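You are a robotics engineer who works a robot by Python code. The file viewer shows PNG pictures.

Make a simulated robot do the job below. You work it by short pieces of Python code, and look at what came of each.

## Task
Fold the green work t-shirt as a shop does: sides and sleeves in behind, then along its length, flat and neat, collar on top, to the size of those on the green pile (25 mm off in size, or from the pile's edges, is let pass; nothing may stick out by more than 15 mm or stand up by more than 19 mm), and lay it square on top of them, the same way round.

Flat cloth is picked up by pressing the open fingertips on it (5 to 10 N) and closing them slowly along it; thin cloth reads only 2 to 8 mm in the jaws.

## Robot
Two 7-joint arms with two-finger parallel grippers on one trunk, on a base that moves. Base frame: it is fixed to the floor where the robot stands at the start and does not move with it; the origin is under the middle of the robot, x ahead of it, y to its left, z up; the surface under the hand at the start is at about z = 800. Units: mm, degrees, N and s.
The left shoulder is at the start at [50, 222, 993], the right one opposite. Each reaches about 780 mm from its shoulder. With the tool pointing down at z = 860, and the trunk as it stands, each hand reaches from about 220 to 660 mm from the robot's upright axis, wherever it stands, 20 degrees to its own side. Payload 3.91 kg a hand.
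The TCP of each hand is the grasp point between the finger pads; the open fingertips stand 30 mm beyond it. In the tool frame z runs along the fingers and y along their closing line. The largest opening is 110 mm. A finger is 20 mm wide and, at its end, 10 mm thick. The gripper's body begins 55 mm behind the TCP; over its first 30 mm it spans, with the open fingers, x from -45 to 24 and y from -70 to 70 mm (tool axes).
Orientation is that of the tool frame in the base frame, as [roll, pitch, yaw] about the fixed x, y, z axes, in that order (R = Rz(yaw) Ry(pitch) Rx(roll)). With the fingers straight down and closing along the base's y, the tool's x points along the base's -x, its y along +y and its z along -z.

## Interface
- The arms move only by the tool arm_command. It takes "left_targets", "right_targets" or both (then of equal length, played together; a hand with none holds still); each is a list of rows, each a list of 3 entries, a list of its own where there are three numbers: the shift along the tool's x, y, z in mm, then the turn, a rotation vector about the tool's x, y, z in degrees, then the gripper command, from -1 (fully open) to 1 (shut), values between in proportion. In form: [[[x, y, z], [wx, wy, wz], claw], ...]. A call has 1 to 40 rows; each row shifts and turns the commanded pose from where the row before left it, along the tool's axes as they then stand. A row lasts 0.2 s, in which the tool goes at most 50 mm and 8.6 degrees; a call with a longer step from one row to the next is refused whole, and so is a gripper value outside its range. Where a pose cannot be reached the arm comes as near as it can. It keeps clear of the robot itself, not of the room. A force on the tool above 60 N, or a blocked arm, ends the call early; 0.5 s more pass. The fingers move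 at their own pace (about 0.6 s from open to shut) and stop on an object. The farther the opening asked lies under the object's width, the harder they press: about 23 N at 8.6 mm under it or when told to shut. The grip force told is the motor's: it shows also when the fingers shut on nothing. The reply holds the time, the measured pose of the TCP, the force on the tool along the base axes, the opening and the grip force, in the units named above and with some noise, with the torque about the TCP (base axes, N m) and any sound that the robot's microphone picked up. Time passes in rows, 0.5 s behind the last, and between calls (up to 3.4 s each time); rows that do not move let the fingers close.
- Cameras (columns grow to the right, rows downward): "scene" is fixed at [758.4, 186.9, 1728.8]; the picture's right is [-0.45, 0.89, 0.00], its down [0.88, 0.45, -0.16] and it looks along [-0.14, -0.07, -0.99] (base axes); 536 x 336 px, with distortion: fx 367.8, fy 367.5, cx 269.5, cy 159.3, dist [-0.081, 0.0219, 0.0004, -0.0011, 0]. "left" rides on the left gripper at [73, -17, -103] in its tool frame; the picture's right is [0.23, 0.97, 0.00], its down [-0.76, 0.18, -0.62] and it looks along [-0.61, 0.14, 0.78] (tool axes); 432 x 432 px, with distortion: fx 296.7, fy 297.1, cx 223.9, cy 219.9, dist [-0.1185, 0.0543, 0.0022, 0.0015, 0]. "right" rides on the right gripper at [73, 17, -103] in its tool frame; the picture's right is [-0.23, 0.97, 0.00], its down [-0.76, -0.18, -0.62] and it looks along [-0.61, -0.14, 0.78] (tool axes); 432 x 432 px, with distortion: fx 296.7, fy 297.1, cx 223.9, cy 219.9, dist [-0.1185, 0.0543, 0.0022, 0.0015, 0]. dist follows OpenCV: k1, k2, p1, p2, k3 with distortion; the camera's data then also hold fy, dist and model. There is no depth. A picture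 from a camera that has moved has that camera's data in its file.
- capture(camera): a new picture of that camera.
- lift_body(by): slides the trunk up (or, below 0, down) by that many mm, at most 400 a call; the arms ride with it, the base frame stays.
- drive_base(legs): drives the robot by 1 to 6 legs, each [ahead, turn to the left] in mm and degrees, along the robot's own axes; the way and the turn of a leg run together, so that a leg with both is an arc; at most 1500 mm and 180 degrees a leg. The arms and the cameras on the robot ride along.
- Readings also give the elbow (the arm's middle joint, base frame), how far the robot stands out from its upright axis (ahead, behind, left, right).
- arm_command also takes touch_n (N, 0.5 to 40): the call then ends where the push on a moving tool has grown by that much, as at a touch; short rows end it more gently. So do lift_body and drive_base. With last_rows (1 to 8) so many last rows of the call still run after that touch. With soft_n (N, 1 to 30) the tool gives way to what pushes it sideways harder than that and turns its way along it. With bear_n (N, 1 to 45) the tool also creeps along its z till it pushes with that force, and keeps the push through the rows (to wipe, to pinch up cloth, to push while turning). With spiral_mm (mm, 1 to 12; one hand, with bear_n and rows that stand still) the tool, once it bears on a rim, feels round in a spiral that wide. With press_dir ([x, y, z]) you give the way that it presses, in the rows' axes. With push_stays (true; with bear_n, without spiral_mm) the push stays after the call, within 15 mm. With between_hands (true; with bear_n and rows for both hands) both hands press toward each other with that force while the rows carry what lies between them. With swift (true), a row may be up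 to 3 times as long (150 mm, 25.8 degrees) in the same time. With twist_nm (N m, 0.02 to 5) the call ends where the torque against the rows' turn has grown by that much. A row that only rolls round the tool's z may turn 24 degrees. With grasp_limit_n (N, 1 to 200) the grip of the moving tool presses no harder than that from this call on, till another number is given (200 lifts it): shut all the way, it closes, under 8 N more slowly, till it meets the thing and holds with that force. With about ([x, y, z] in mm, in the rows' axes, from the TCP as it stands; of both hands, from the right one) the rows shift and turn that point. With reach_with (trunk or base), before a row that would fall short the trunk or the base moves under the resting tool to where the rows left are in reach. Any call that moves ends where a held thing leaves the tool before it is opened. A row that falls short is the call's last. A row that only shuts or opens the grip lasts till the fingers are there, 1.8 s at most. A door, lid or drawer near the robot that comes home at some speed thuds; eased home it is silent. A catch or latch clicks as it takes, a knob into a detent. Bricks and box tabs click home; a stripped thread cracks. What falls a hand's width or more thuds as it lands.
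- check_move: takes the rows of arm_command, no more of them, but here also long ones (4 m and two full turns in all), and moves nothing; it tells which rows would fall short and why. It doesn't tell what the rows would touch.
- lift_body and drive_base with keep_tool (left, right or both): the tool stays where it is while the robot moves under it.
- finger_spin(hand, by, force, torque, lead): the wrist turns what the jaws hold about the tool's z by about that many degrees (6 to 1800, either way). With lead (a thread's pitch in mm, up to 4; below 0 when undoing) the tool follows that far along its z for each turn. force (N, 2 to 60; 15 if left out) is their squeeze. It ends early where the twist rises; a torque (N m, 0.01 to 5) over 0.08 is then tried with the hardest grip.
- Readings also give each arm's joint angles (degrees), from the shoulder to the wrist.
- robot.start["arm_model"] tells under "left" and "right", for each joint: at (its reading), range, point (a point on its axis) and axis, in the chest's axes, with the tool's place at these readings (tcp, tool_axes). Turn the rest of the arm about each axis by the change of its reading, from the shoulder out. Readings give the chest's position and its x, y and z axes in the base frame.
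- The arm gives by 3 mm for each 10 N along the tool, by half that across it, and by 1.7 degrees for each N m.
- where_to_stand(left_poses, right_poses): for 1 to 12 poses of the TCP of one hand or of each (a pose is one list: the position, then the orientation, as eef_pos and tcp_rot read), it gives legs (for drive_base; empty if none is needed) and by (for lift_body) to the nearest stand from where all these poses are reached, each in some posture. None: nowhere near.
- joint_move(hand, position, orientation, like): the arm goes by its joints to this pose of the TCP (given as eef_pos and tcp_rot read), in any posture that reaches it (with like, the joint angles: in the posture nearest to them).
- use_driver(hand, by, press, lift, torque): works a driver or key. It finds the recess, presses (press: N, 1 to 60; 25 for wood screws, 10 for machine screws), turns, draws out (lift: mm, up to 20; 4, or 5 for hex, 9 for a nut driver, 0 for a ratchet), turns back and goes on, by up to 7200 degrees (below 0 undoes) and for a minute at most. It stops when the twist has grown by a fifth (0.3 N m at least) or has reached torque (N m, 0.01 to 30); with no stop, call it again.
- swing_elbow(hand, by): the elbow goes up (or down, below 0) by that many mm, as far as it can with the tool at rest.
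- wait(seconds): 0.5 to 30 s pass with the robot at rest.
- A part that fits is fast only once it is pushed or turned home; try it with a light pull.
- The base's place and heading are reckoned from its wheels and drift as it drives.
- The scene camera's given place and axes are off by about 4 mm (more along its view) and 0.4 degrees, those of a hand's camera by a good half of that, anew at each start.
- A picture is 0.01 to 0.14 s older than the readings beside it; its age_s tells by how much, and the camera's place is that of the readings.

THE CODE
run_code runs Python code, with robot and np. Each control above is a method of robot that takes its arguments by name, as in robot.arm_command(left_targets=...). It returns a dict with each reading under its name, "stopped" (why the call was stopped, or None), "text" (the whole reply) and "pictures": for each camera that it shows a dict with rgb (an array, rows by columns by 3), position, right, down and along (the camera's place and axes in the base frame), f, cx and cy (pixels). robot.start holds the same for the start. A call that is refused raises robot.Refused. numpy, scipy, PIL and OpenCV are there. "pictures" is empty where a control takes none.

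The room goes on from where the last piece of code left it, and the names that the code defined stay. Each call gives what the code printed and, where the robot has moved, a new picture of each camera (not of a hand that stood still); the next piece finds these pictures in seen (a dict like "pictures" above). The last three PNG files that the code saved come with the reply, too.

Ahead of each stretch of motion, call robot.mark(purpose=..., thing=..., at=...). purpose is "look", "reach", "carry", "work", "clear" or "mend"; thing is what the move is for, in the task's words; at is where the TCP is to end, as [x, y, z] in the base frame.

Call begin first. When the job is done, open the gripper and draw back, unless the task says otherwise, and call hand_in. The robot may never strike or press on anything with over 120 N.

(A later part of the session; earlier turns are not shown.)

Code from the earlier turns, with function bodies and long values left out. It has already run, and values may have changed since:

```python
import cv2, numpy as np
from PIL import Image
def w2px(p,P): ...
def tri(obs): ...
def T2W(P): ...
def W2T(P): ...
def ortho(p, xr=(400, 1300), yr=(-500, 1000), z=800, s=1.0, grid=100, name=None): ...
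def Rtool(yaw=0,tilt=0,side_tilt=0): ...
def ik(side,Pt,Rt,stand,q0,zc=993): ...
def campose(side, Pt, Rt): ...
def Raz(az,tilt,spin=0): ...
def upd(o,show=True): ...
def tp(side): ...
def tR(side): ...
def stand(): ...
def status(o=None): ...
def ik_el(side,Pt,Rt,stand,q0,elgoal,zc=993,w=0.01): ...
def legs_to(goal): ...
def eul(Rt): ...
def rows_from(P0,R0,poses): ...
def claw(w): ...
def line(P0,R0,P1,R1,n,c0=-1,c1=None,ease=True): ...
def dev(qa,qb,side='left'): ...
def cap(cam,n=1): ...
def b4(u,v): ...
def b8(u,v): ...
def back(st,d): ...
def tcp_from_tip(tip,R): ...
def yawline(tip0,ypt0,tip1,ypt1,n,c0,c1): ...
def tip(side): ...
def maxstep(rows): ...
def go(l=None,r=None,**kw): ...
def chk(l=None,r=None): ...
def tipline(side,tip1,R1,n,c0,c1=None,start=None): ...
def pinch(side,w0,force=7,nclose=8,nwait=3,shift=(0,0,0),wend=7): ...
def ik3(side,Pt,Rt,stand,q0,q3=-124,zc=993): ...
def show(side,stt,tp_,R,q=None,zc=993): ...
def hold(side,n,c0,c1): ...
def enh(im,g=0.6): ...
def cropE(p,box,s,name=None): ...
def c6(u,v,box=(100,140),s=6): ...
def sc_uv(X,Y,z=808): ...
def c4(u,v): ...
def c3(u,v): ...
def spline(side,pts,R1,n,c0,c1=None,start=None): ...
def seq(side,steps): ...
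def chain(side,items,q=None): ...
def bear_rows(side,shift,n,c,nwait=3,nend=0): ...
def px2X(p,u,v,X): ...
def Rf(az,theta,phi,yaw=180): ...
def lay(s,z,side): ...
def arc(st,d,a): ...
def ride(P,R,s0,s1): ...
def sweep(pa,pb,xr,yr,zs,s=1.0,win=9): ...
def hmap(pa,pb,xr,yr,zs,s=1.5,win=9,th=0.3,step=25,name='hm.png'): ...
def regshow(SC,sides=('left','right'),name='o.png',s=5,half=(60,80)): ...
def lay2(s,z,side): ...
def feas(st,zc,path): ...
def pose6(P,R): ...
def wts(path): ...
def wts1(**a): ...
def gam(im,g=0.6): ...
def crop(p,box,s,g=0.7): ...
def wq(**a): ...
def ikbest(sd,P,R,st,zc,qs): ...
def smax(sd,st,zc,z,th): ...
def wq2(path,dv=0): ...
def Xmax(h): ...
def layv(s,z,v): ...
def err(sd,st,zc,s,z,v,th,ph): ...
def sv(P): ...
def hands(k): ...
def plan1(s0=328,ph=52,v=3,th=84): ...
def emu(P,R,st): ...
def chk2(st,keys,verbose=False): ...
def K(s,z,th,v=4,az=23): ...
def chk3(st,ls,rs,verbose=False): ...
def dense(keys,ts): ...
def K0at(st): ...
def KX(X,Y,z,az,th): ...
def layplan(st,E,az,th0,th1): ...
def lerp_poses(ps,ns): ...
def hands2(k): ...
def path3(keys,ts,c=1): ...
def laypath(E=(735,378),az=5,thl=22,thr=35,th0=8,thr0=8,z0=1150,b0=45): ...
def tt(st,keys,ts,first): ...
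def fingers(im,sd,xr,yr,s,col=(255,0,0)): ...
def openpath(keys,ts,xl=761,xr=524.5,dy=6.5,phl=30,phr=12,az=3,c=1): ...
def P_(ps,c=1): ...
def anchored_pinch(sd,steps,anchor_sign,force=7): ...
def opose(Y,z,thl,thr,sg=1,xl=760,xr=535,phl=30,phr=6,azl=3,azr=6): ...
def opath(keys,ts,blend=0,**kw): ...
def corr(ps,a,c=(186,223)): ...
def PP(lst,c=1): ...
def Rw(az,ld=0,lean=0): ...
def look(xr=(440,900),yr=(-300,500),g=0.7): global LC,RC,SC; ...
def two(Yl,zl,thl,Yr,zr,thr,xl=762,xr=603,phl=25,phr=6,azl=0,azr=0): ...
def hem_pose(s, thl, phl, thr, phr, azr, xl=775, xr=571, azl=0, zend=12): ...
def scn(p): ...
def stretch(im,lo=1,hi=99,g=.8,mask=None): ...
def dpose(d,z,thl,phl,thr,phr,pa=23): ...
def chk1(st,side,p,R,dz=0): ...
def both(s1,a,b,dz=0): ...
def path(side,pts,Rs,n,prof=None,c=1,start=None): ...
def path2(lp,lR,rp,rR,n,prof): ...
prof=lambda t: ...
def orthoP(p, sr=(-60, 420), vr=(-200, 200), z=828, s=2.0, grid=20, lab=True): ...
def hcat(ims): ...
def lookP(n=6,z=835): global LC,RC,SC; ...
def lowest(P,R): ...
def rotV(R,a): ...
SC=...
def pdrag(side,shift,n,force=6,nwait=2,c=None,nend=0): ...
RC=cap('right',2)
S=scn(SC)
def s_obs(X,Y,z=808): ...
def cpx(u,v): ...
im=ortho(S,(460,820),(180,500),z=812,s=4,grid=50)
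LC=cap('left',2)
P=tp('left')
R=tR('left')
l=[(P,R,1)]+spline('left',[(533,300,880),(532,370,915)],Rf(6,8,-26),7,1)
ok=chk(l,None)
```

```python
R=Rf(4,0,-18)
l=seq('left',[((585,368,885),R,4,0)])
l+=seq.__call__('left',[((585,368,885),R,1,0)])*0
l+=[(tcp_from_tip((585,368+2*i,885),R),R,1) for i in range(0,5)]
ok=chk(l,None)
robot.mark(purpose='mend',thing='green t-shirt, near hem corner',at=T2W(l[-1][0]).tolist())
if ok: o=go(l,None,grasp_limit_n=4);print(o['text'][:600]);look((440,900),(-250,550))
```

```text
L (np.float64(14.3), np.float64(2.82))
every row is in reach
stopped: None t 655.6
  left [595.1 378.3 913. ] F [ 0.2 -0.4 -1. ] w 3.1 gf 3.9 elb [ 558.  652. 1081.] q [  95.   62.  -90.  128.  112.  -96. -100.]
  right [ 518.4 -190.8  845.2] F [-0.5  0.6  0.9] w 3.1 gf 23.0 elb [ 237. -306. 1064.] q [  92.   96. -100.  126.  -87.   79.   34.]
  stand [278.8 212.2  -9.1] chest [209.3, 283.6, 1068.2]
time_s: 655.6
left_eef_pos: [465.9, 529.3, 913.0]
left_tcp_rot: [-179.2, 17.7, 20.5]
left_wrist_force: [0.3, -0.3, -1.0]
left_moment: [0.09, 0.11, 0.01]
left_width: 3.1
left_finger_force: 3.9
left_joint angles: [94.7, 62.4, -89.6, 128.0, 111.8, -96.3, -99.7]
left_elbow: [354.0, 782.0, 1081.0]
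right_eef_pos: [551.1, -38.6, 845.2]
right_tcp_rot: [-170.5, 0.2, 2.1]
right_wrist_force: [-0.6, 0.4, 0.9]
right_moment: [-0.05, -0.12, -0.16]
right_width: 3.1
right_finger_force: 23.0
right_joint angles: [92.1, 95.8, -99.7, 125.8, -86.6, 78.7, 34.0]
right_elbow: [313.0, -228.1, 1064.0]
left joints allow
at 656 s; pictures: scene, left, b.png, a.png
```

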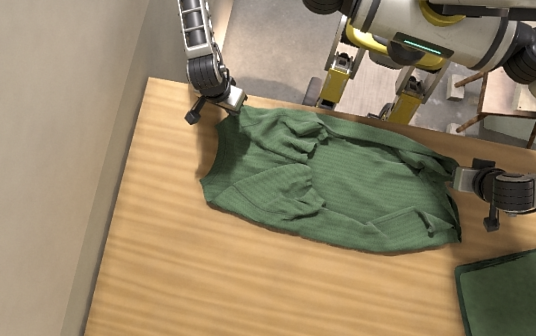

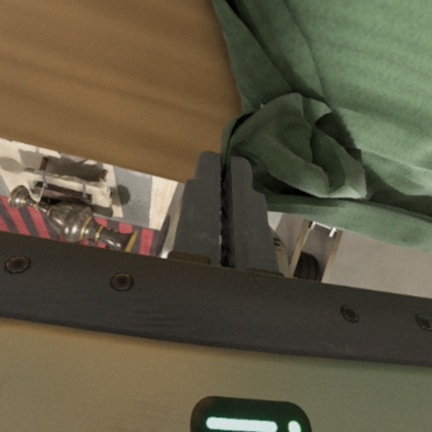

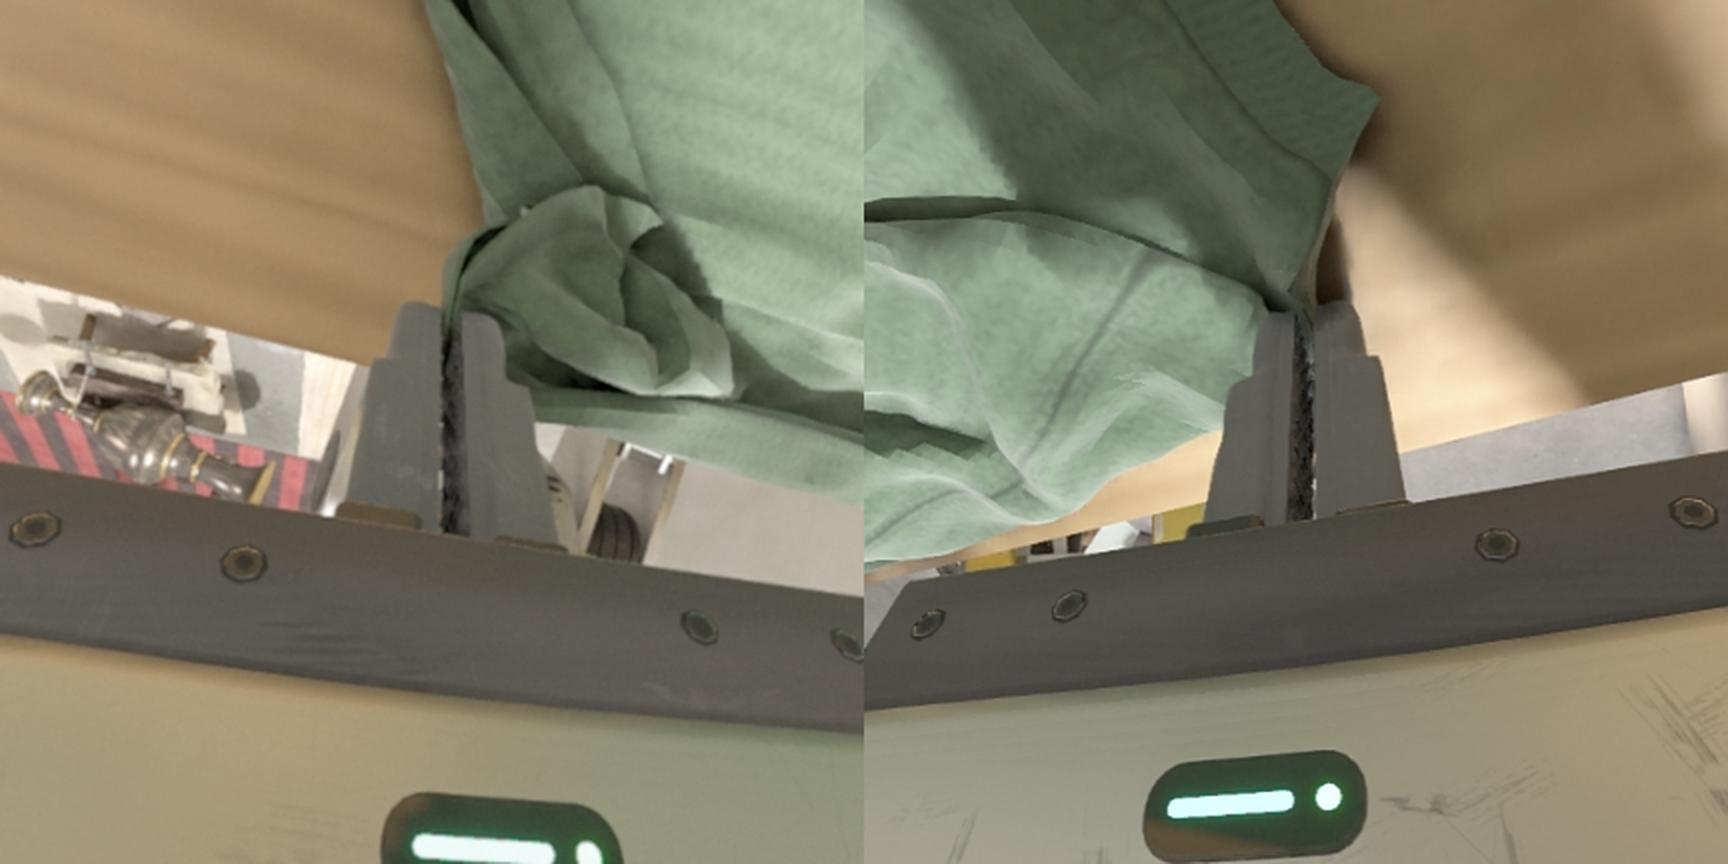

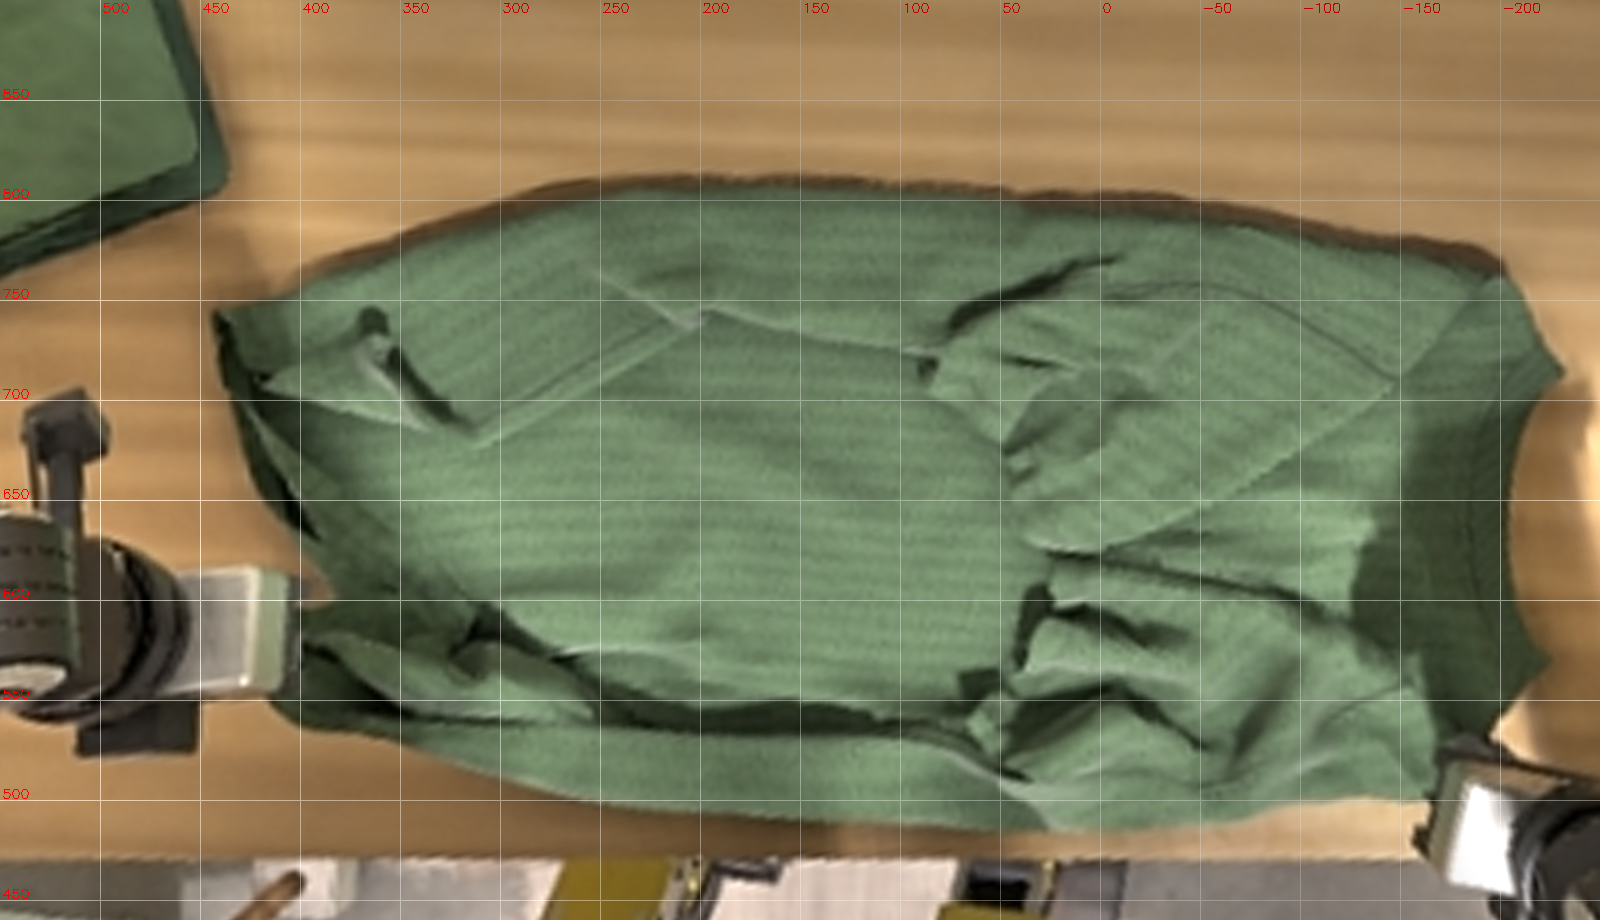

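```python
l=spline('left',[(565,410,910),(545,452,912)],Rf(4,-6,-34),6,1)
ok=chk(l,None)
robot.mark(purpose='mend',thing='green t-shirt, near hem corner',at=T2W(l[-1][0]).tolist())
if ok: o=go(l,None,grasp_limit_n=200);look((440,900),(-250,550))
```

```text
L (np.float64(17.6), np.float64(3.46))
every row is in reach
stopped: None t 657.3
  left [560.8 455.7 936.5] F [ 0.1 -2.7 -2.4] w 2.7 gf 22.9 elb [ 480.  700. 1072.] q [  92.   80.  -87.  125.  126. -106. -118.]
  right [ 518.4 -190.8  845.2] F [-1.2  1.1  0.3] w 3.1 gf 23.3 elb [ 237. -306. 1064.] q [  92.   96. -100.  126.  -87.   79.   34.]
  stand [278.8 212.2  -9.1] chest [209.4, 283.5, 1068.2]
at 658 s; pictures: scene, left, b.png, a.png
```

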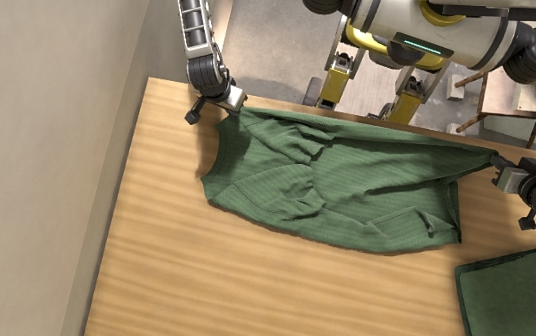

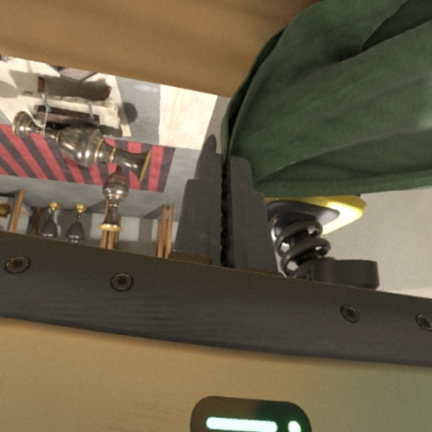

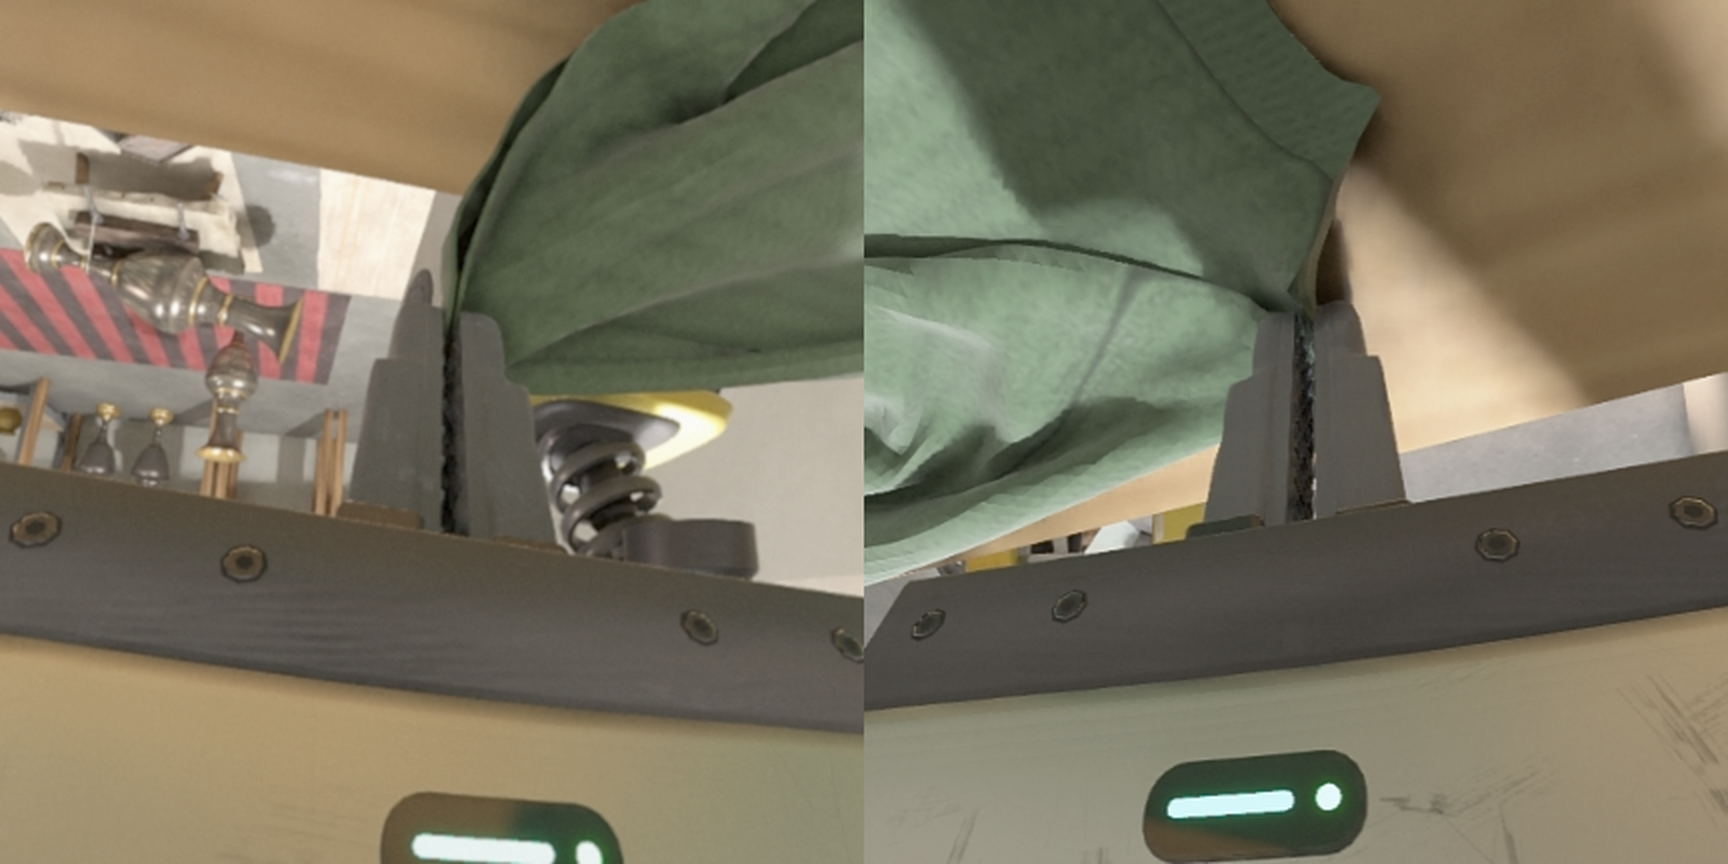

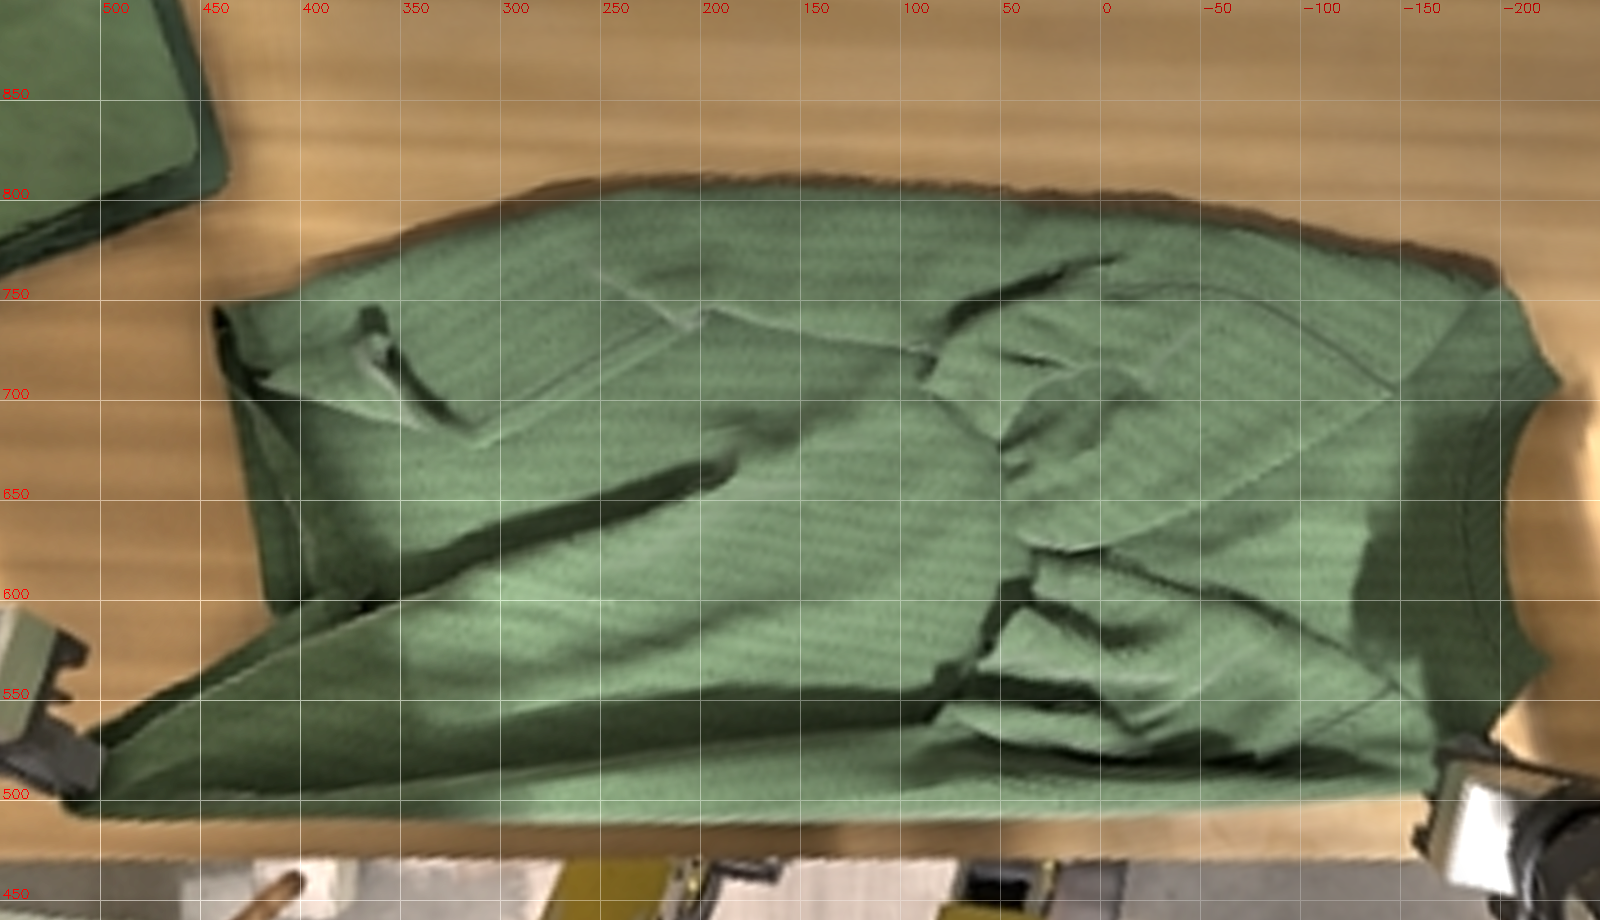

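```python
Rl=Rf(4,-6,-42)
l=seq('left',[((522,436,958),Rl,4,0),((520,432,950),Rl,2,0),((520,432,950),Rl,12,0)])
R0=Rf(-14,10,0)
r=seq('right',[((520,-186,818),R0,4,0),((522,-184,809),R0,2,0),((522,-184,809),R0,2,24),((522,-196,850),Rf(-14,10,-4),2,30),((560,0,905),Rf(-10,14,-14),6,44),((560,30,900),Rf(-10,16,-16),2,44)])
ok=chk(l,r)
robot.mark(purpose='mend',thing='green t-shirt, near side and sleeve',at=T2W(r[-1][0]).tolist())
if ok: o=go(l,r);look((440,900),(-250,550))
```

```text
L (np.float64(12.6), np.float64(2.01))
R (np.float64(34.2), np.float64(2.03))
every row is in reach
stopped: None t 662.2
  left [540.1 436.3 972.9] F [ 2.7 -0.9 -2.1] w 2.7 gf 23.7 elb [ 497.  693. 1080.] q [  97.   76.  -88.  125.  138. -109. -111.]
  right [565.4  21.5 928. ] F [-0.4 -0.8  0.7] w 44.5 gf 0.1 elb [ 441. -272. 1094.] q [ 98.  55. -92. 123. -63.  83.  65.]
  stand [278.8 212.2  -9.1] chest [209.3, 283.5, 1069.3]
at 662 s; pictures: scene, right, left, b.png, a.png
```

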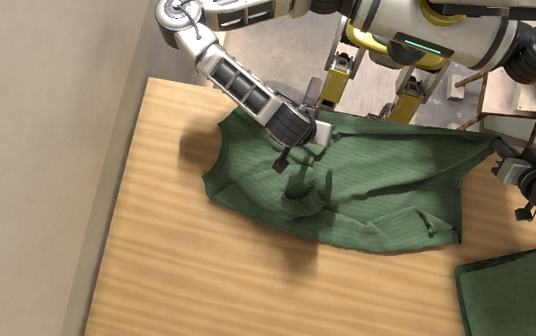

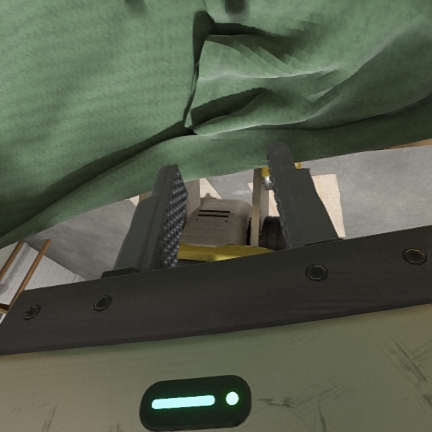

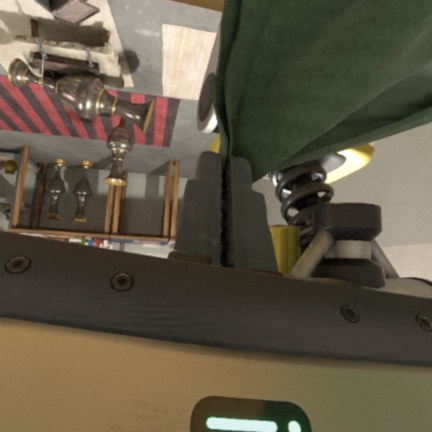

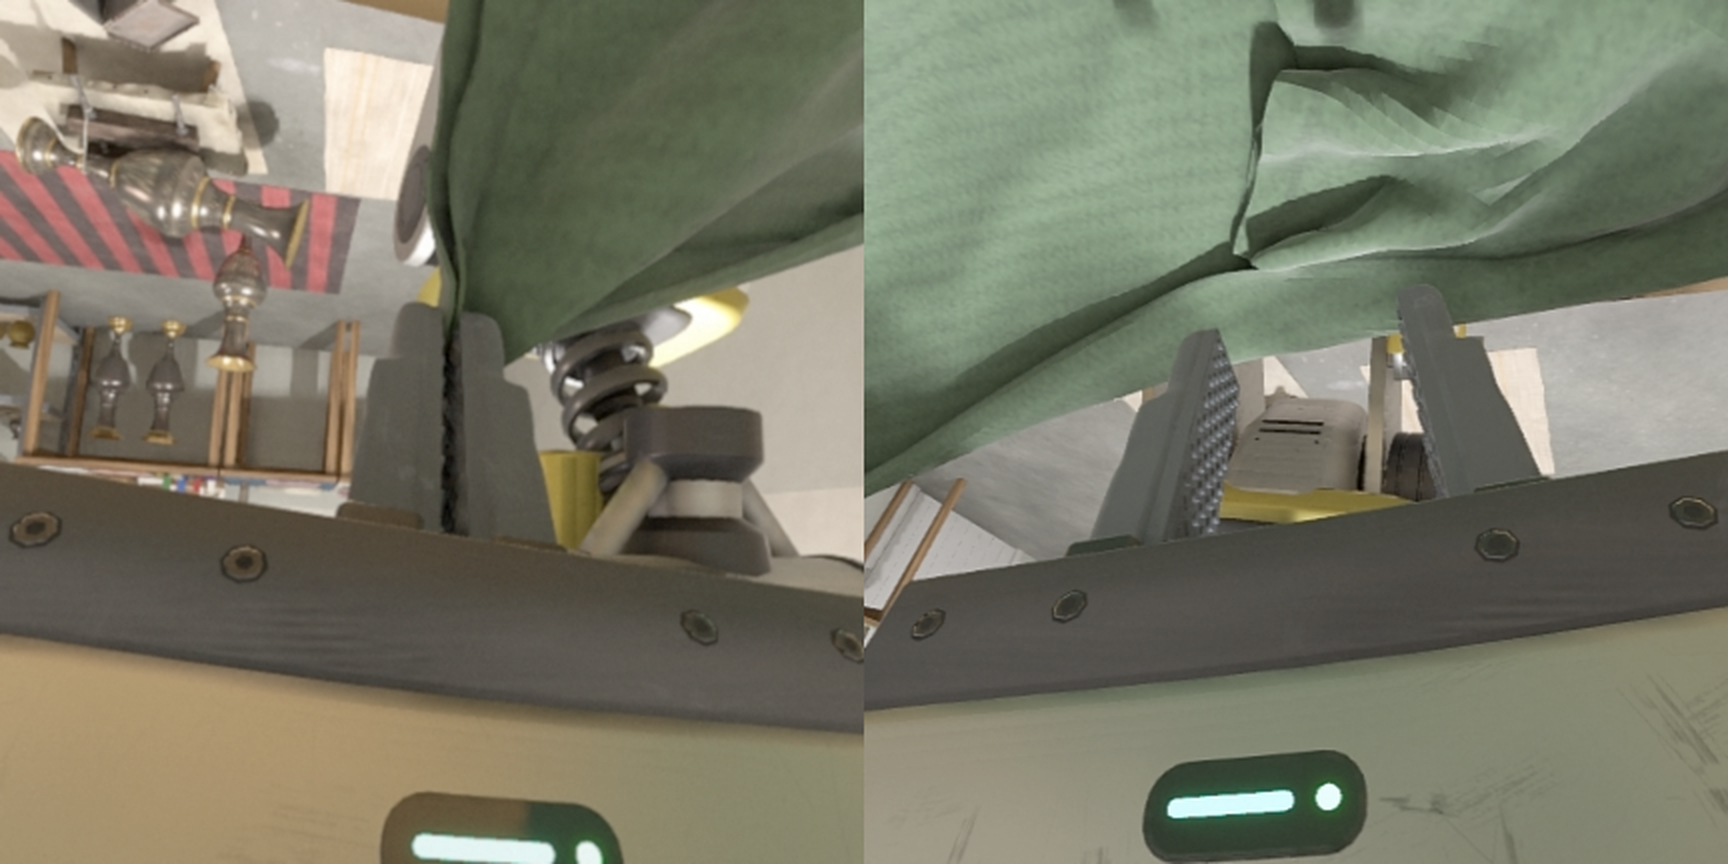

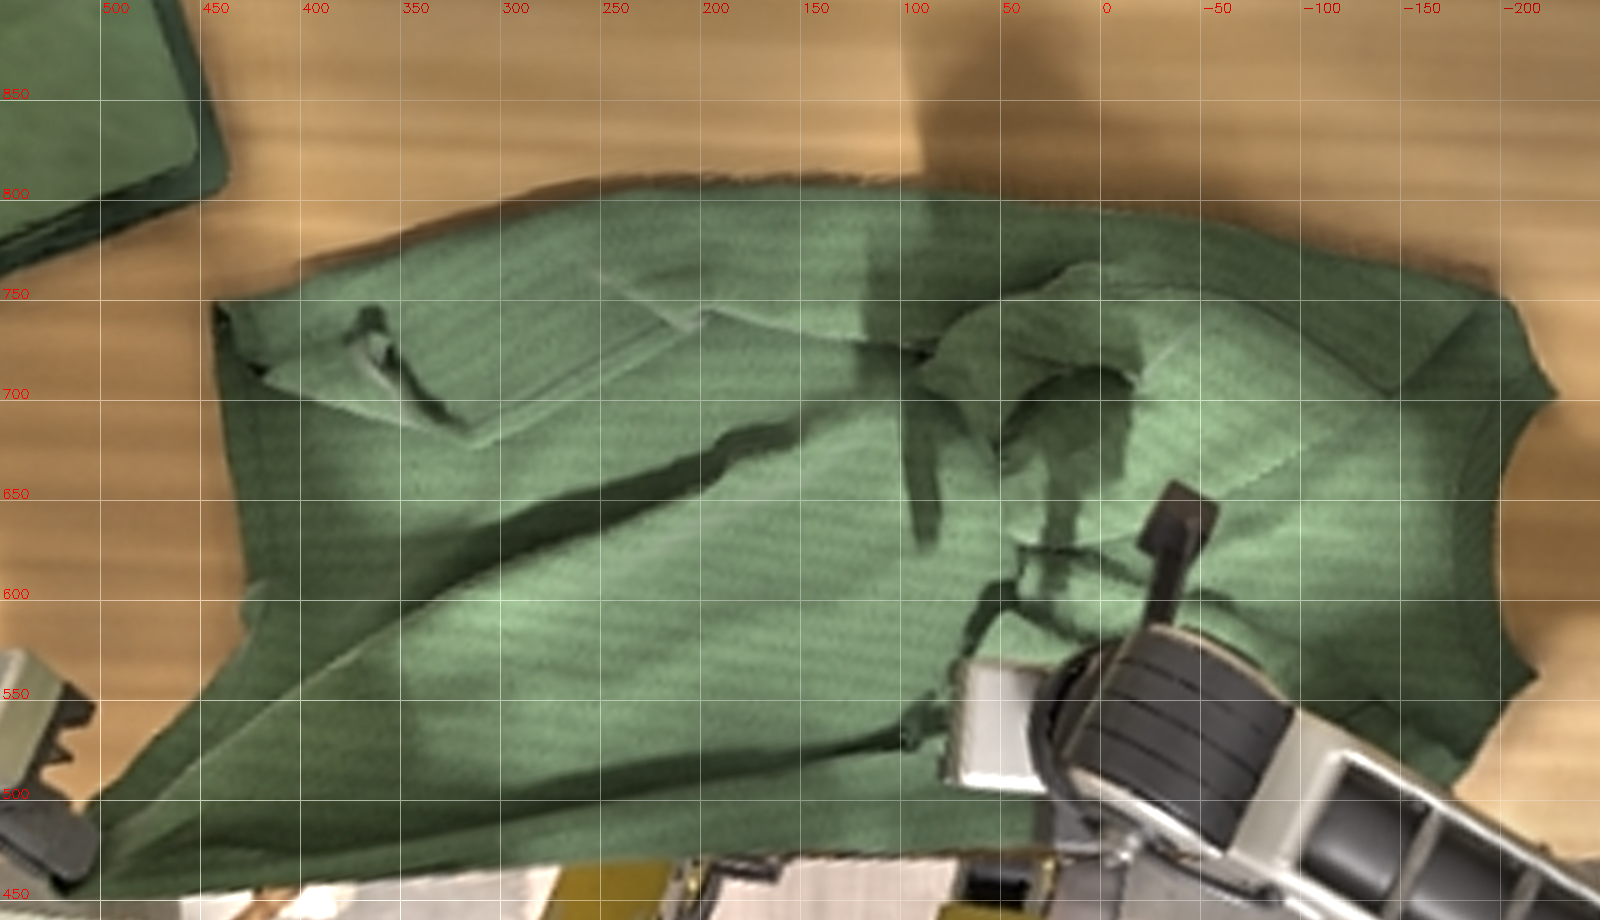

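```python
Z,C=hmap(RC,scn(SC),(460,660),(-60,160),np.arange(798,860,1.5),s=2.4,win=17,step=20)
Image.fromarray(enh(RC['rgb'],.7)[0:200,110:432]).resize((1610,1000),Image.LANCZOS).save('c.png')
S=scn(SC)
for nm,a,b in [('top',(RC,206,36),s_obs(593,48)),('low',(RC,188,127),s_obs(537,88))]:
    P,e=tri([a,b]);print(nm,W2T(P).round(1),np.round(e,1))
```

```text
top [595.   47.2 817. ] [0.3 0.3]
low [542.3  84.7 829.7] [0.4 0.4]
at 662 s; pictures: hm.png, c.png
```

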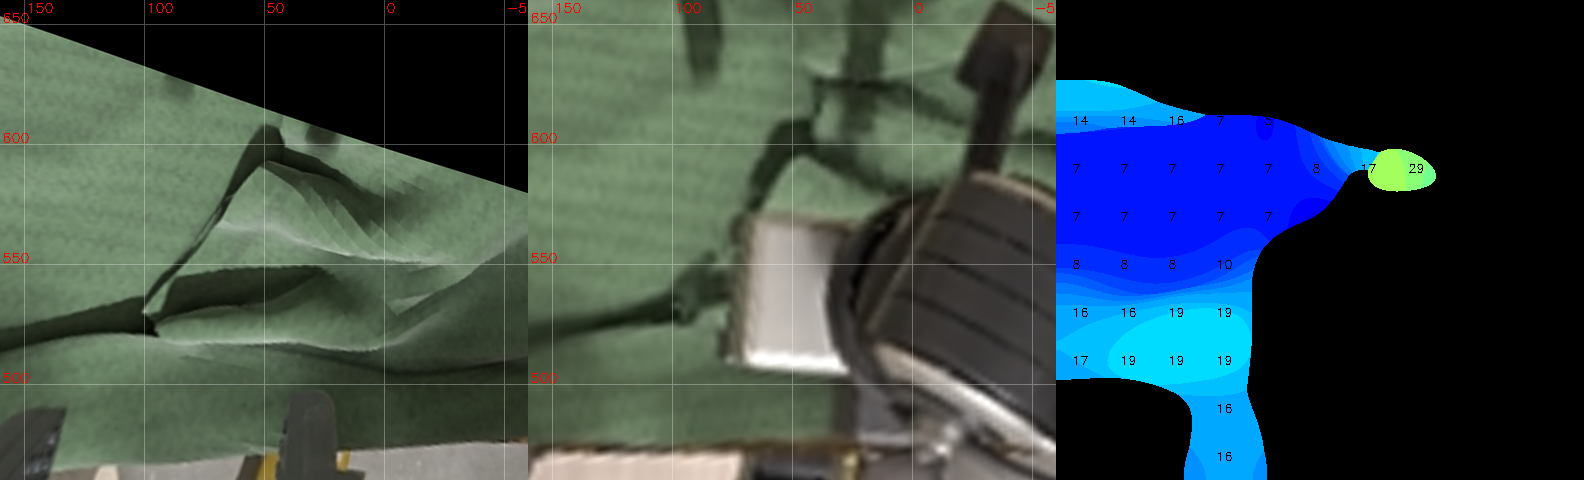

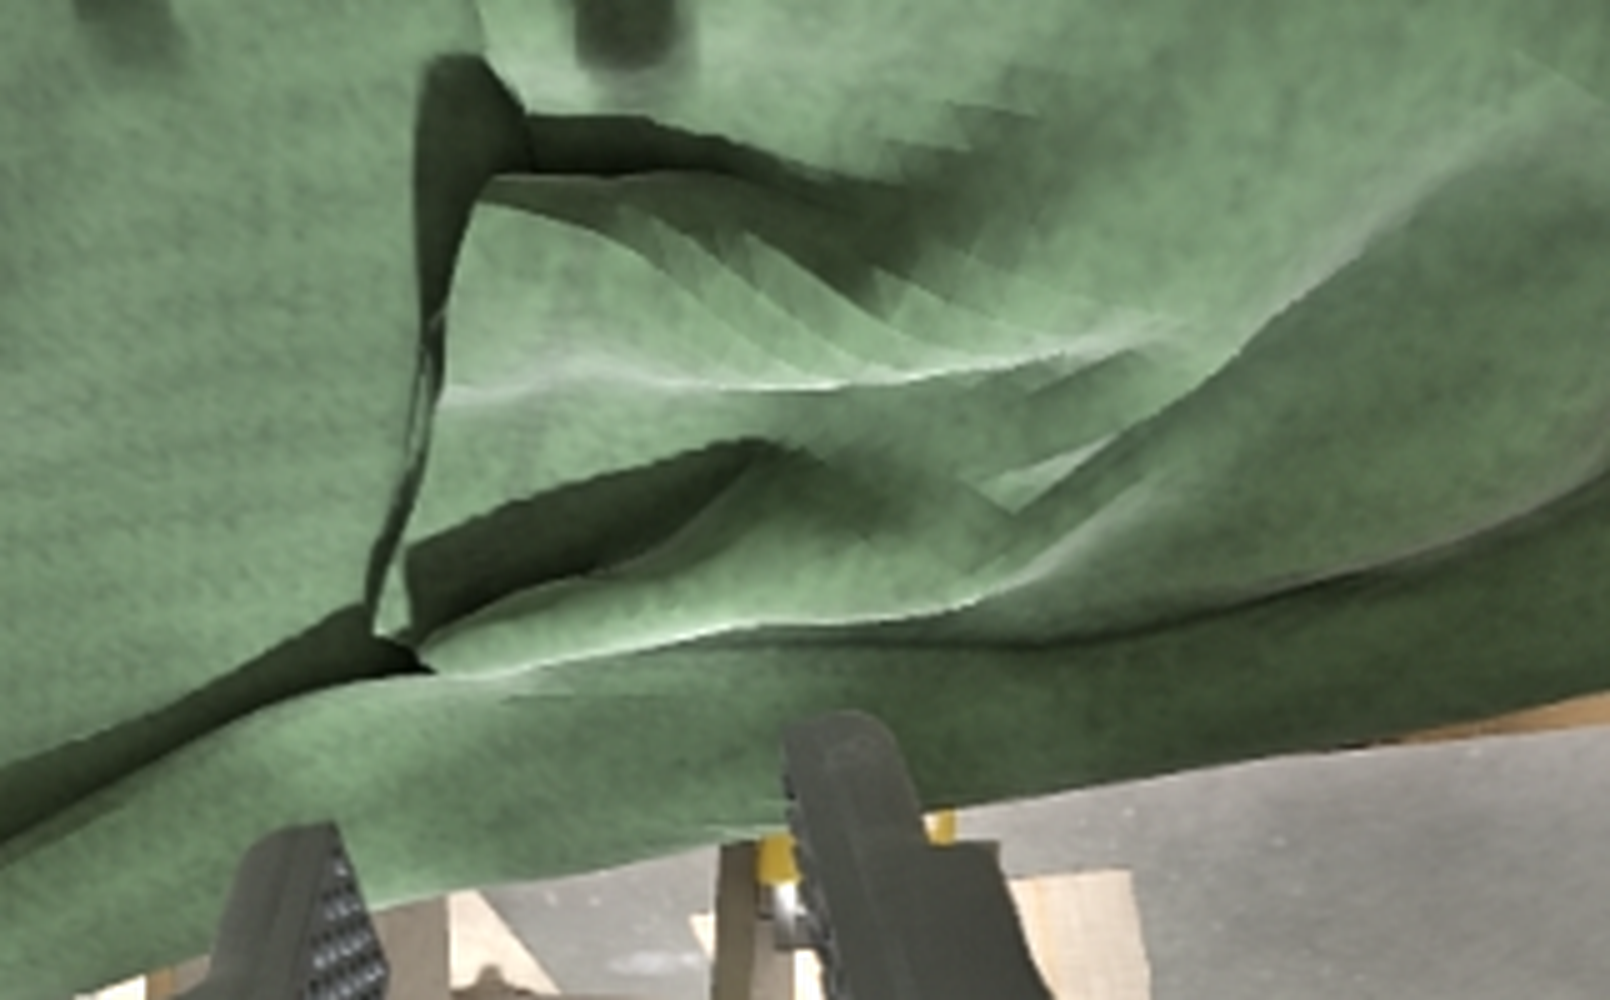

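```python
R=Rf(-45,6,0)
r=seq('right',[((690,26,870),R,6,40)])
ok=chk(None,r)
robot.mark(purpose='mend',thing='green t-shirt, far sleeve',at=T2W(r[-1][0]).tolist())
RC0=RC
if ok: o=go(None,r);SC0=SC;SC=cap('scene',6);RC=cap('right',3)
Z,C=hmap(RC,scn(SC0),(600,800),(-80,120),np.arange(798,850,1.5),s=2.6,win=17,step=20)
Image.fromarray(enh(RC['rgb'],.7)).resize((1080,1080),Image.LANCZOS).save('c.png')
```

```text
R (np.float64(21.3), np.float64(7.07))
every row is in reach
stopped: None t 663.9
  left [540.2 436.4 972.8] F [ 3.  -0.8 -2.2] w 2.7 gf 23.3 elb [ 497.  693. 1080.] q [  97.   76.  -88.  125.  138. -109. -111.]
  right [689.   23.1 899.9] F [-0.8  1.2 -0.1] w 41.3 gf 0.1 elb [ 503. -222. 1108.] q [100.  39. -98. 107. -84.  80. 103.]
  stand [278.8 212.2  -9.1] chest [209.4, 283.6, 1069.3]
at 664 s; pictures: scene, right, hm.png, c.png
```

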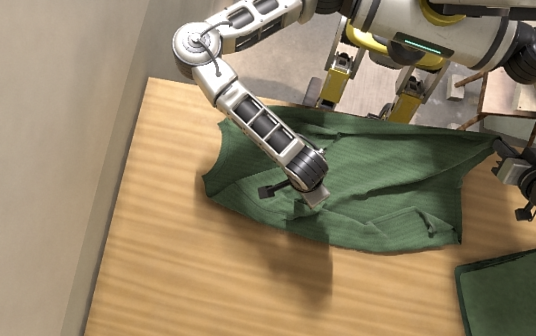

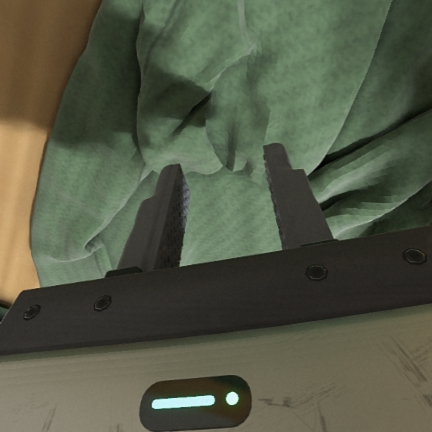

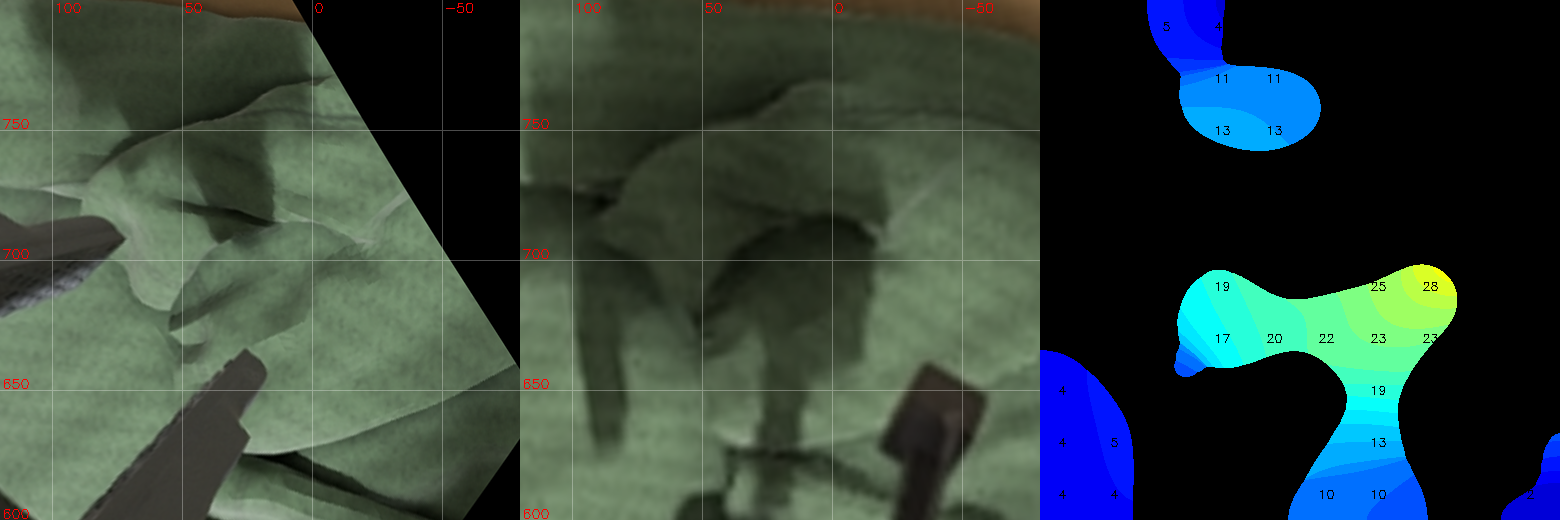

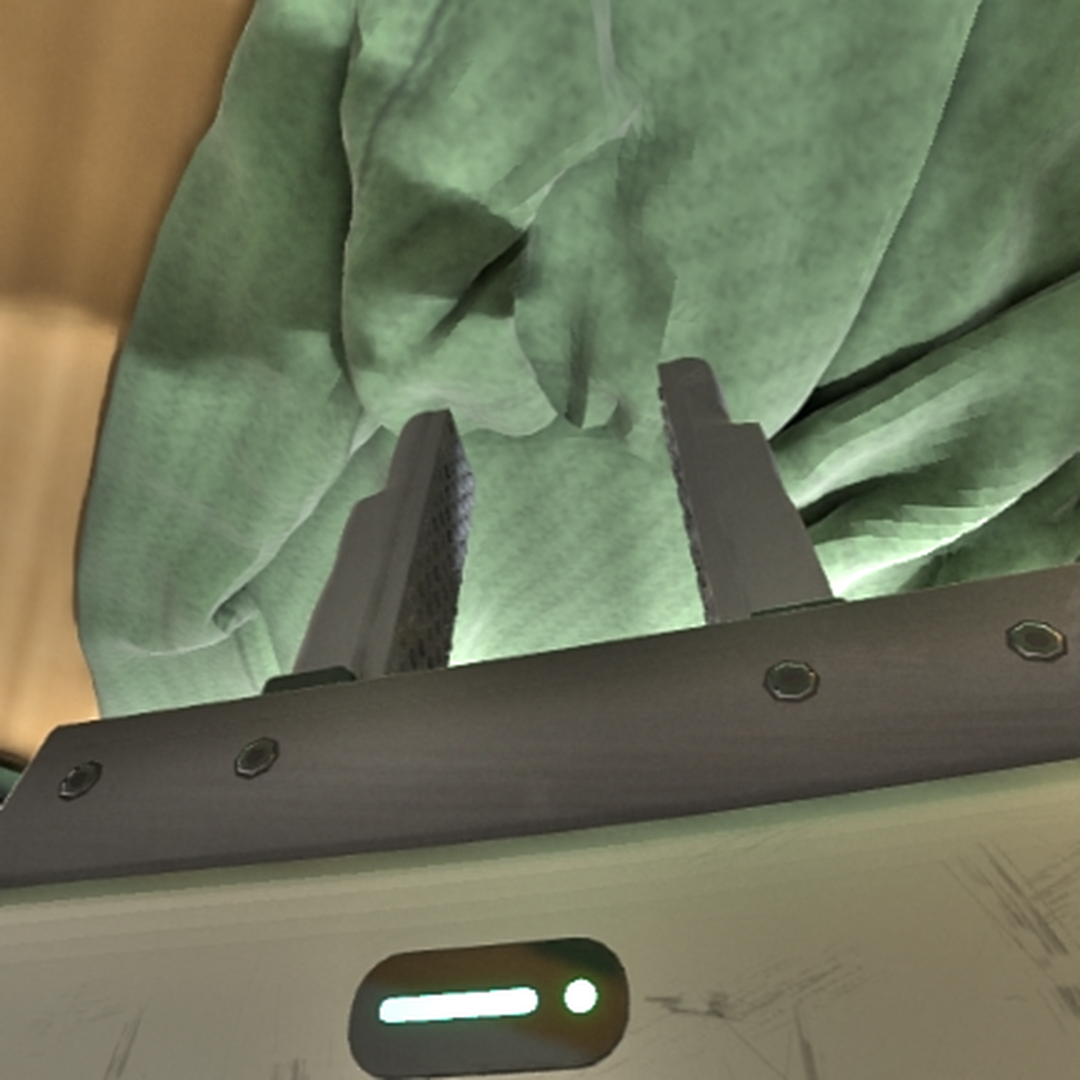

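```python
R=Rf(-48,0,0)
r=seq('right',[((682,28,830),R,2,46),((682,28,812),R,1,46),((682,28,812),R,1,46)])
r+=[(r[-1][0],R,1)]
r+=spline('right',[(690,26,850),(740,20,890)],Rf(-42,2,4),4,1,start=(np.array([682,28,812.]),R))
ok=chk(None,r)
robot.mark(purpose='mend',thing='green t-shirt, far sleeve',at=T2W(r[-1][0]).tolist())
if ok: o=go(None,r);look((440,1000),(-250,550))
```

```text
R (np.float64(29.1), np.float64(3.34))
every row is in reach
stopped: None t 667.4
  left [540.2 436.3 972.8] F [ 2.6 -1.2 -2.1] w 2.7 gf 23.2 elb [ 497.  693. 1081.] q [  97.   76.  -88.  125.  138. -109. -111.]
  right [737.1  20.4 920.5] F [-1.4  2.4  0.1] w 2.3 gf 23.0 elb [ 529. -189. 1123.] q [102.  31. -99.  93. -84.  85.  94.]
  stand [278.8 212.2  -9.1] chest [209.4, 283.5, 1069.4]
at 668 s; pictures: scene, right, b.png, a.png
```

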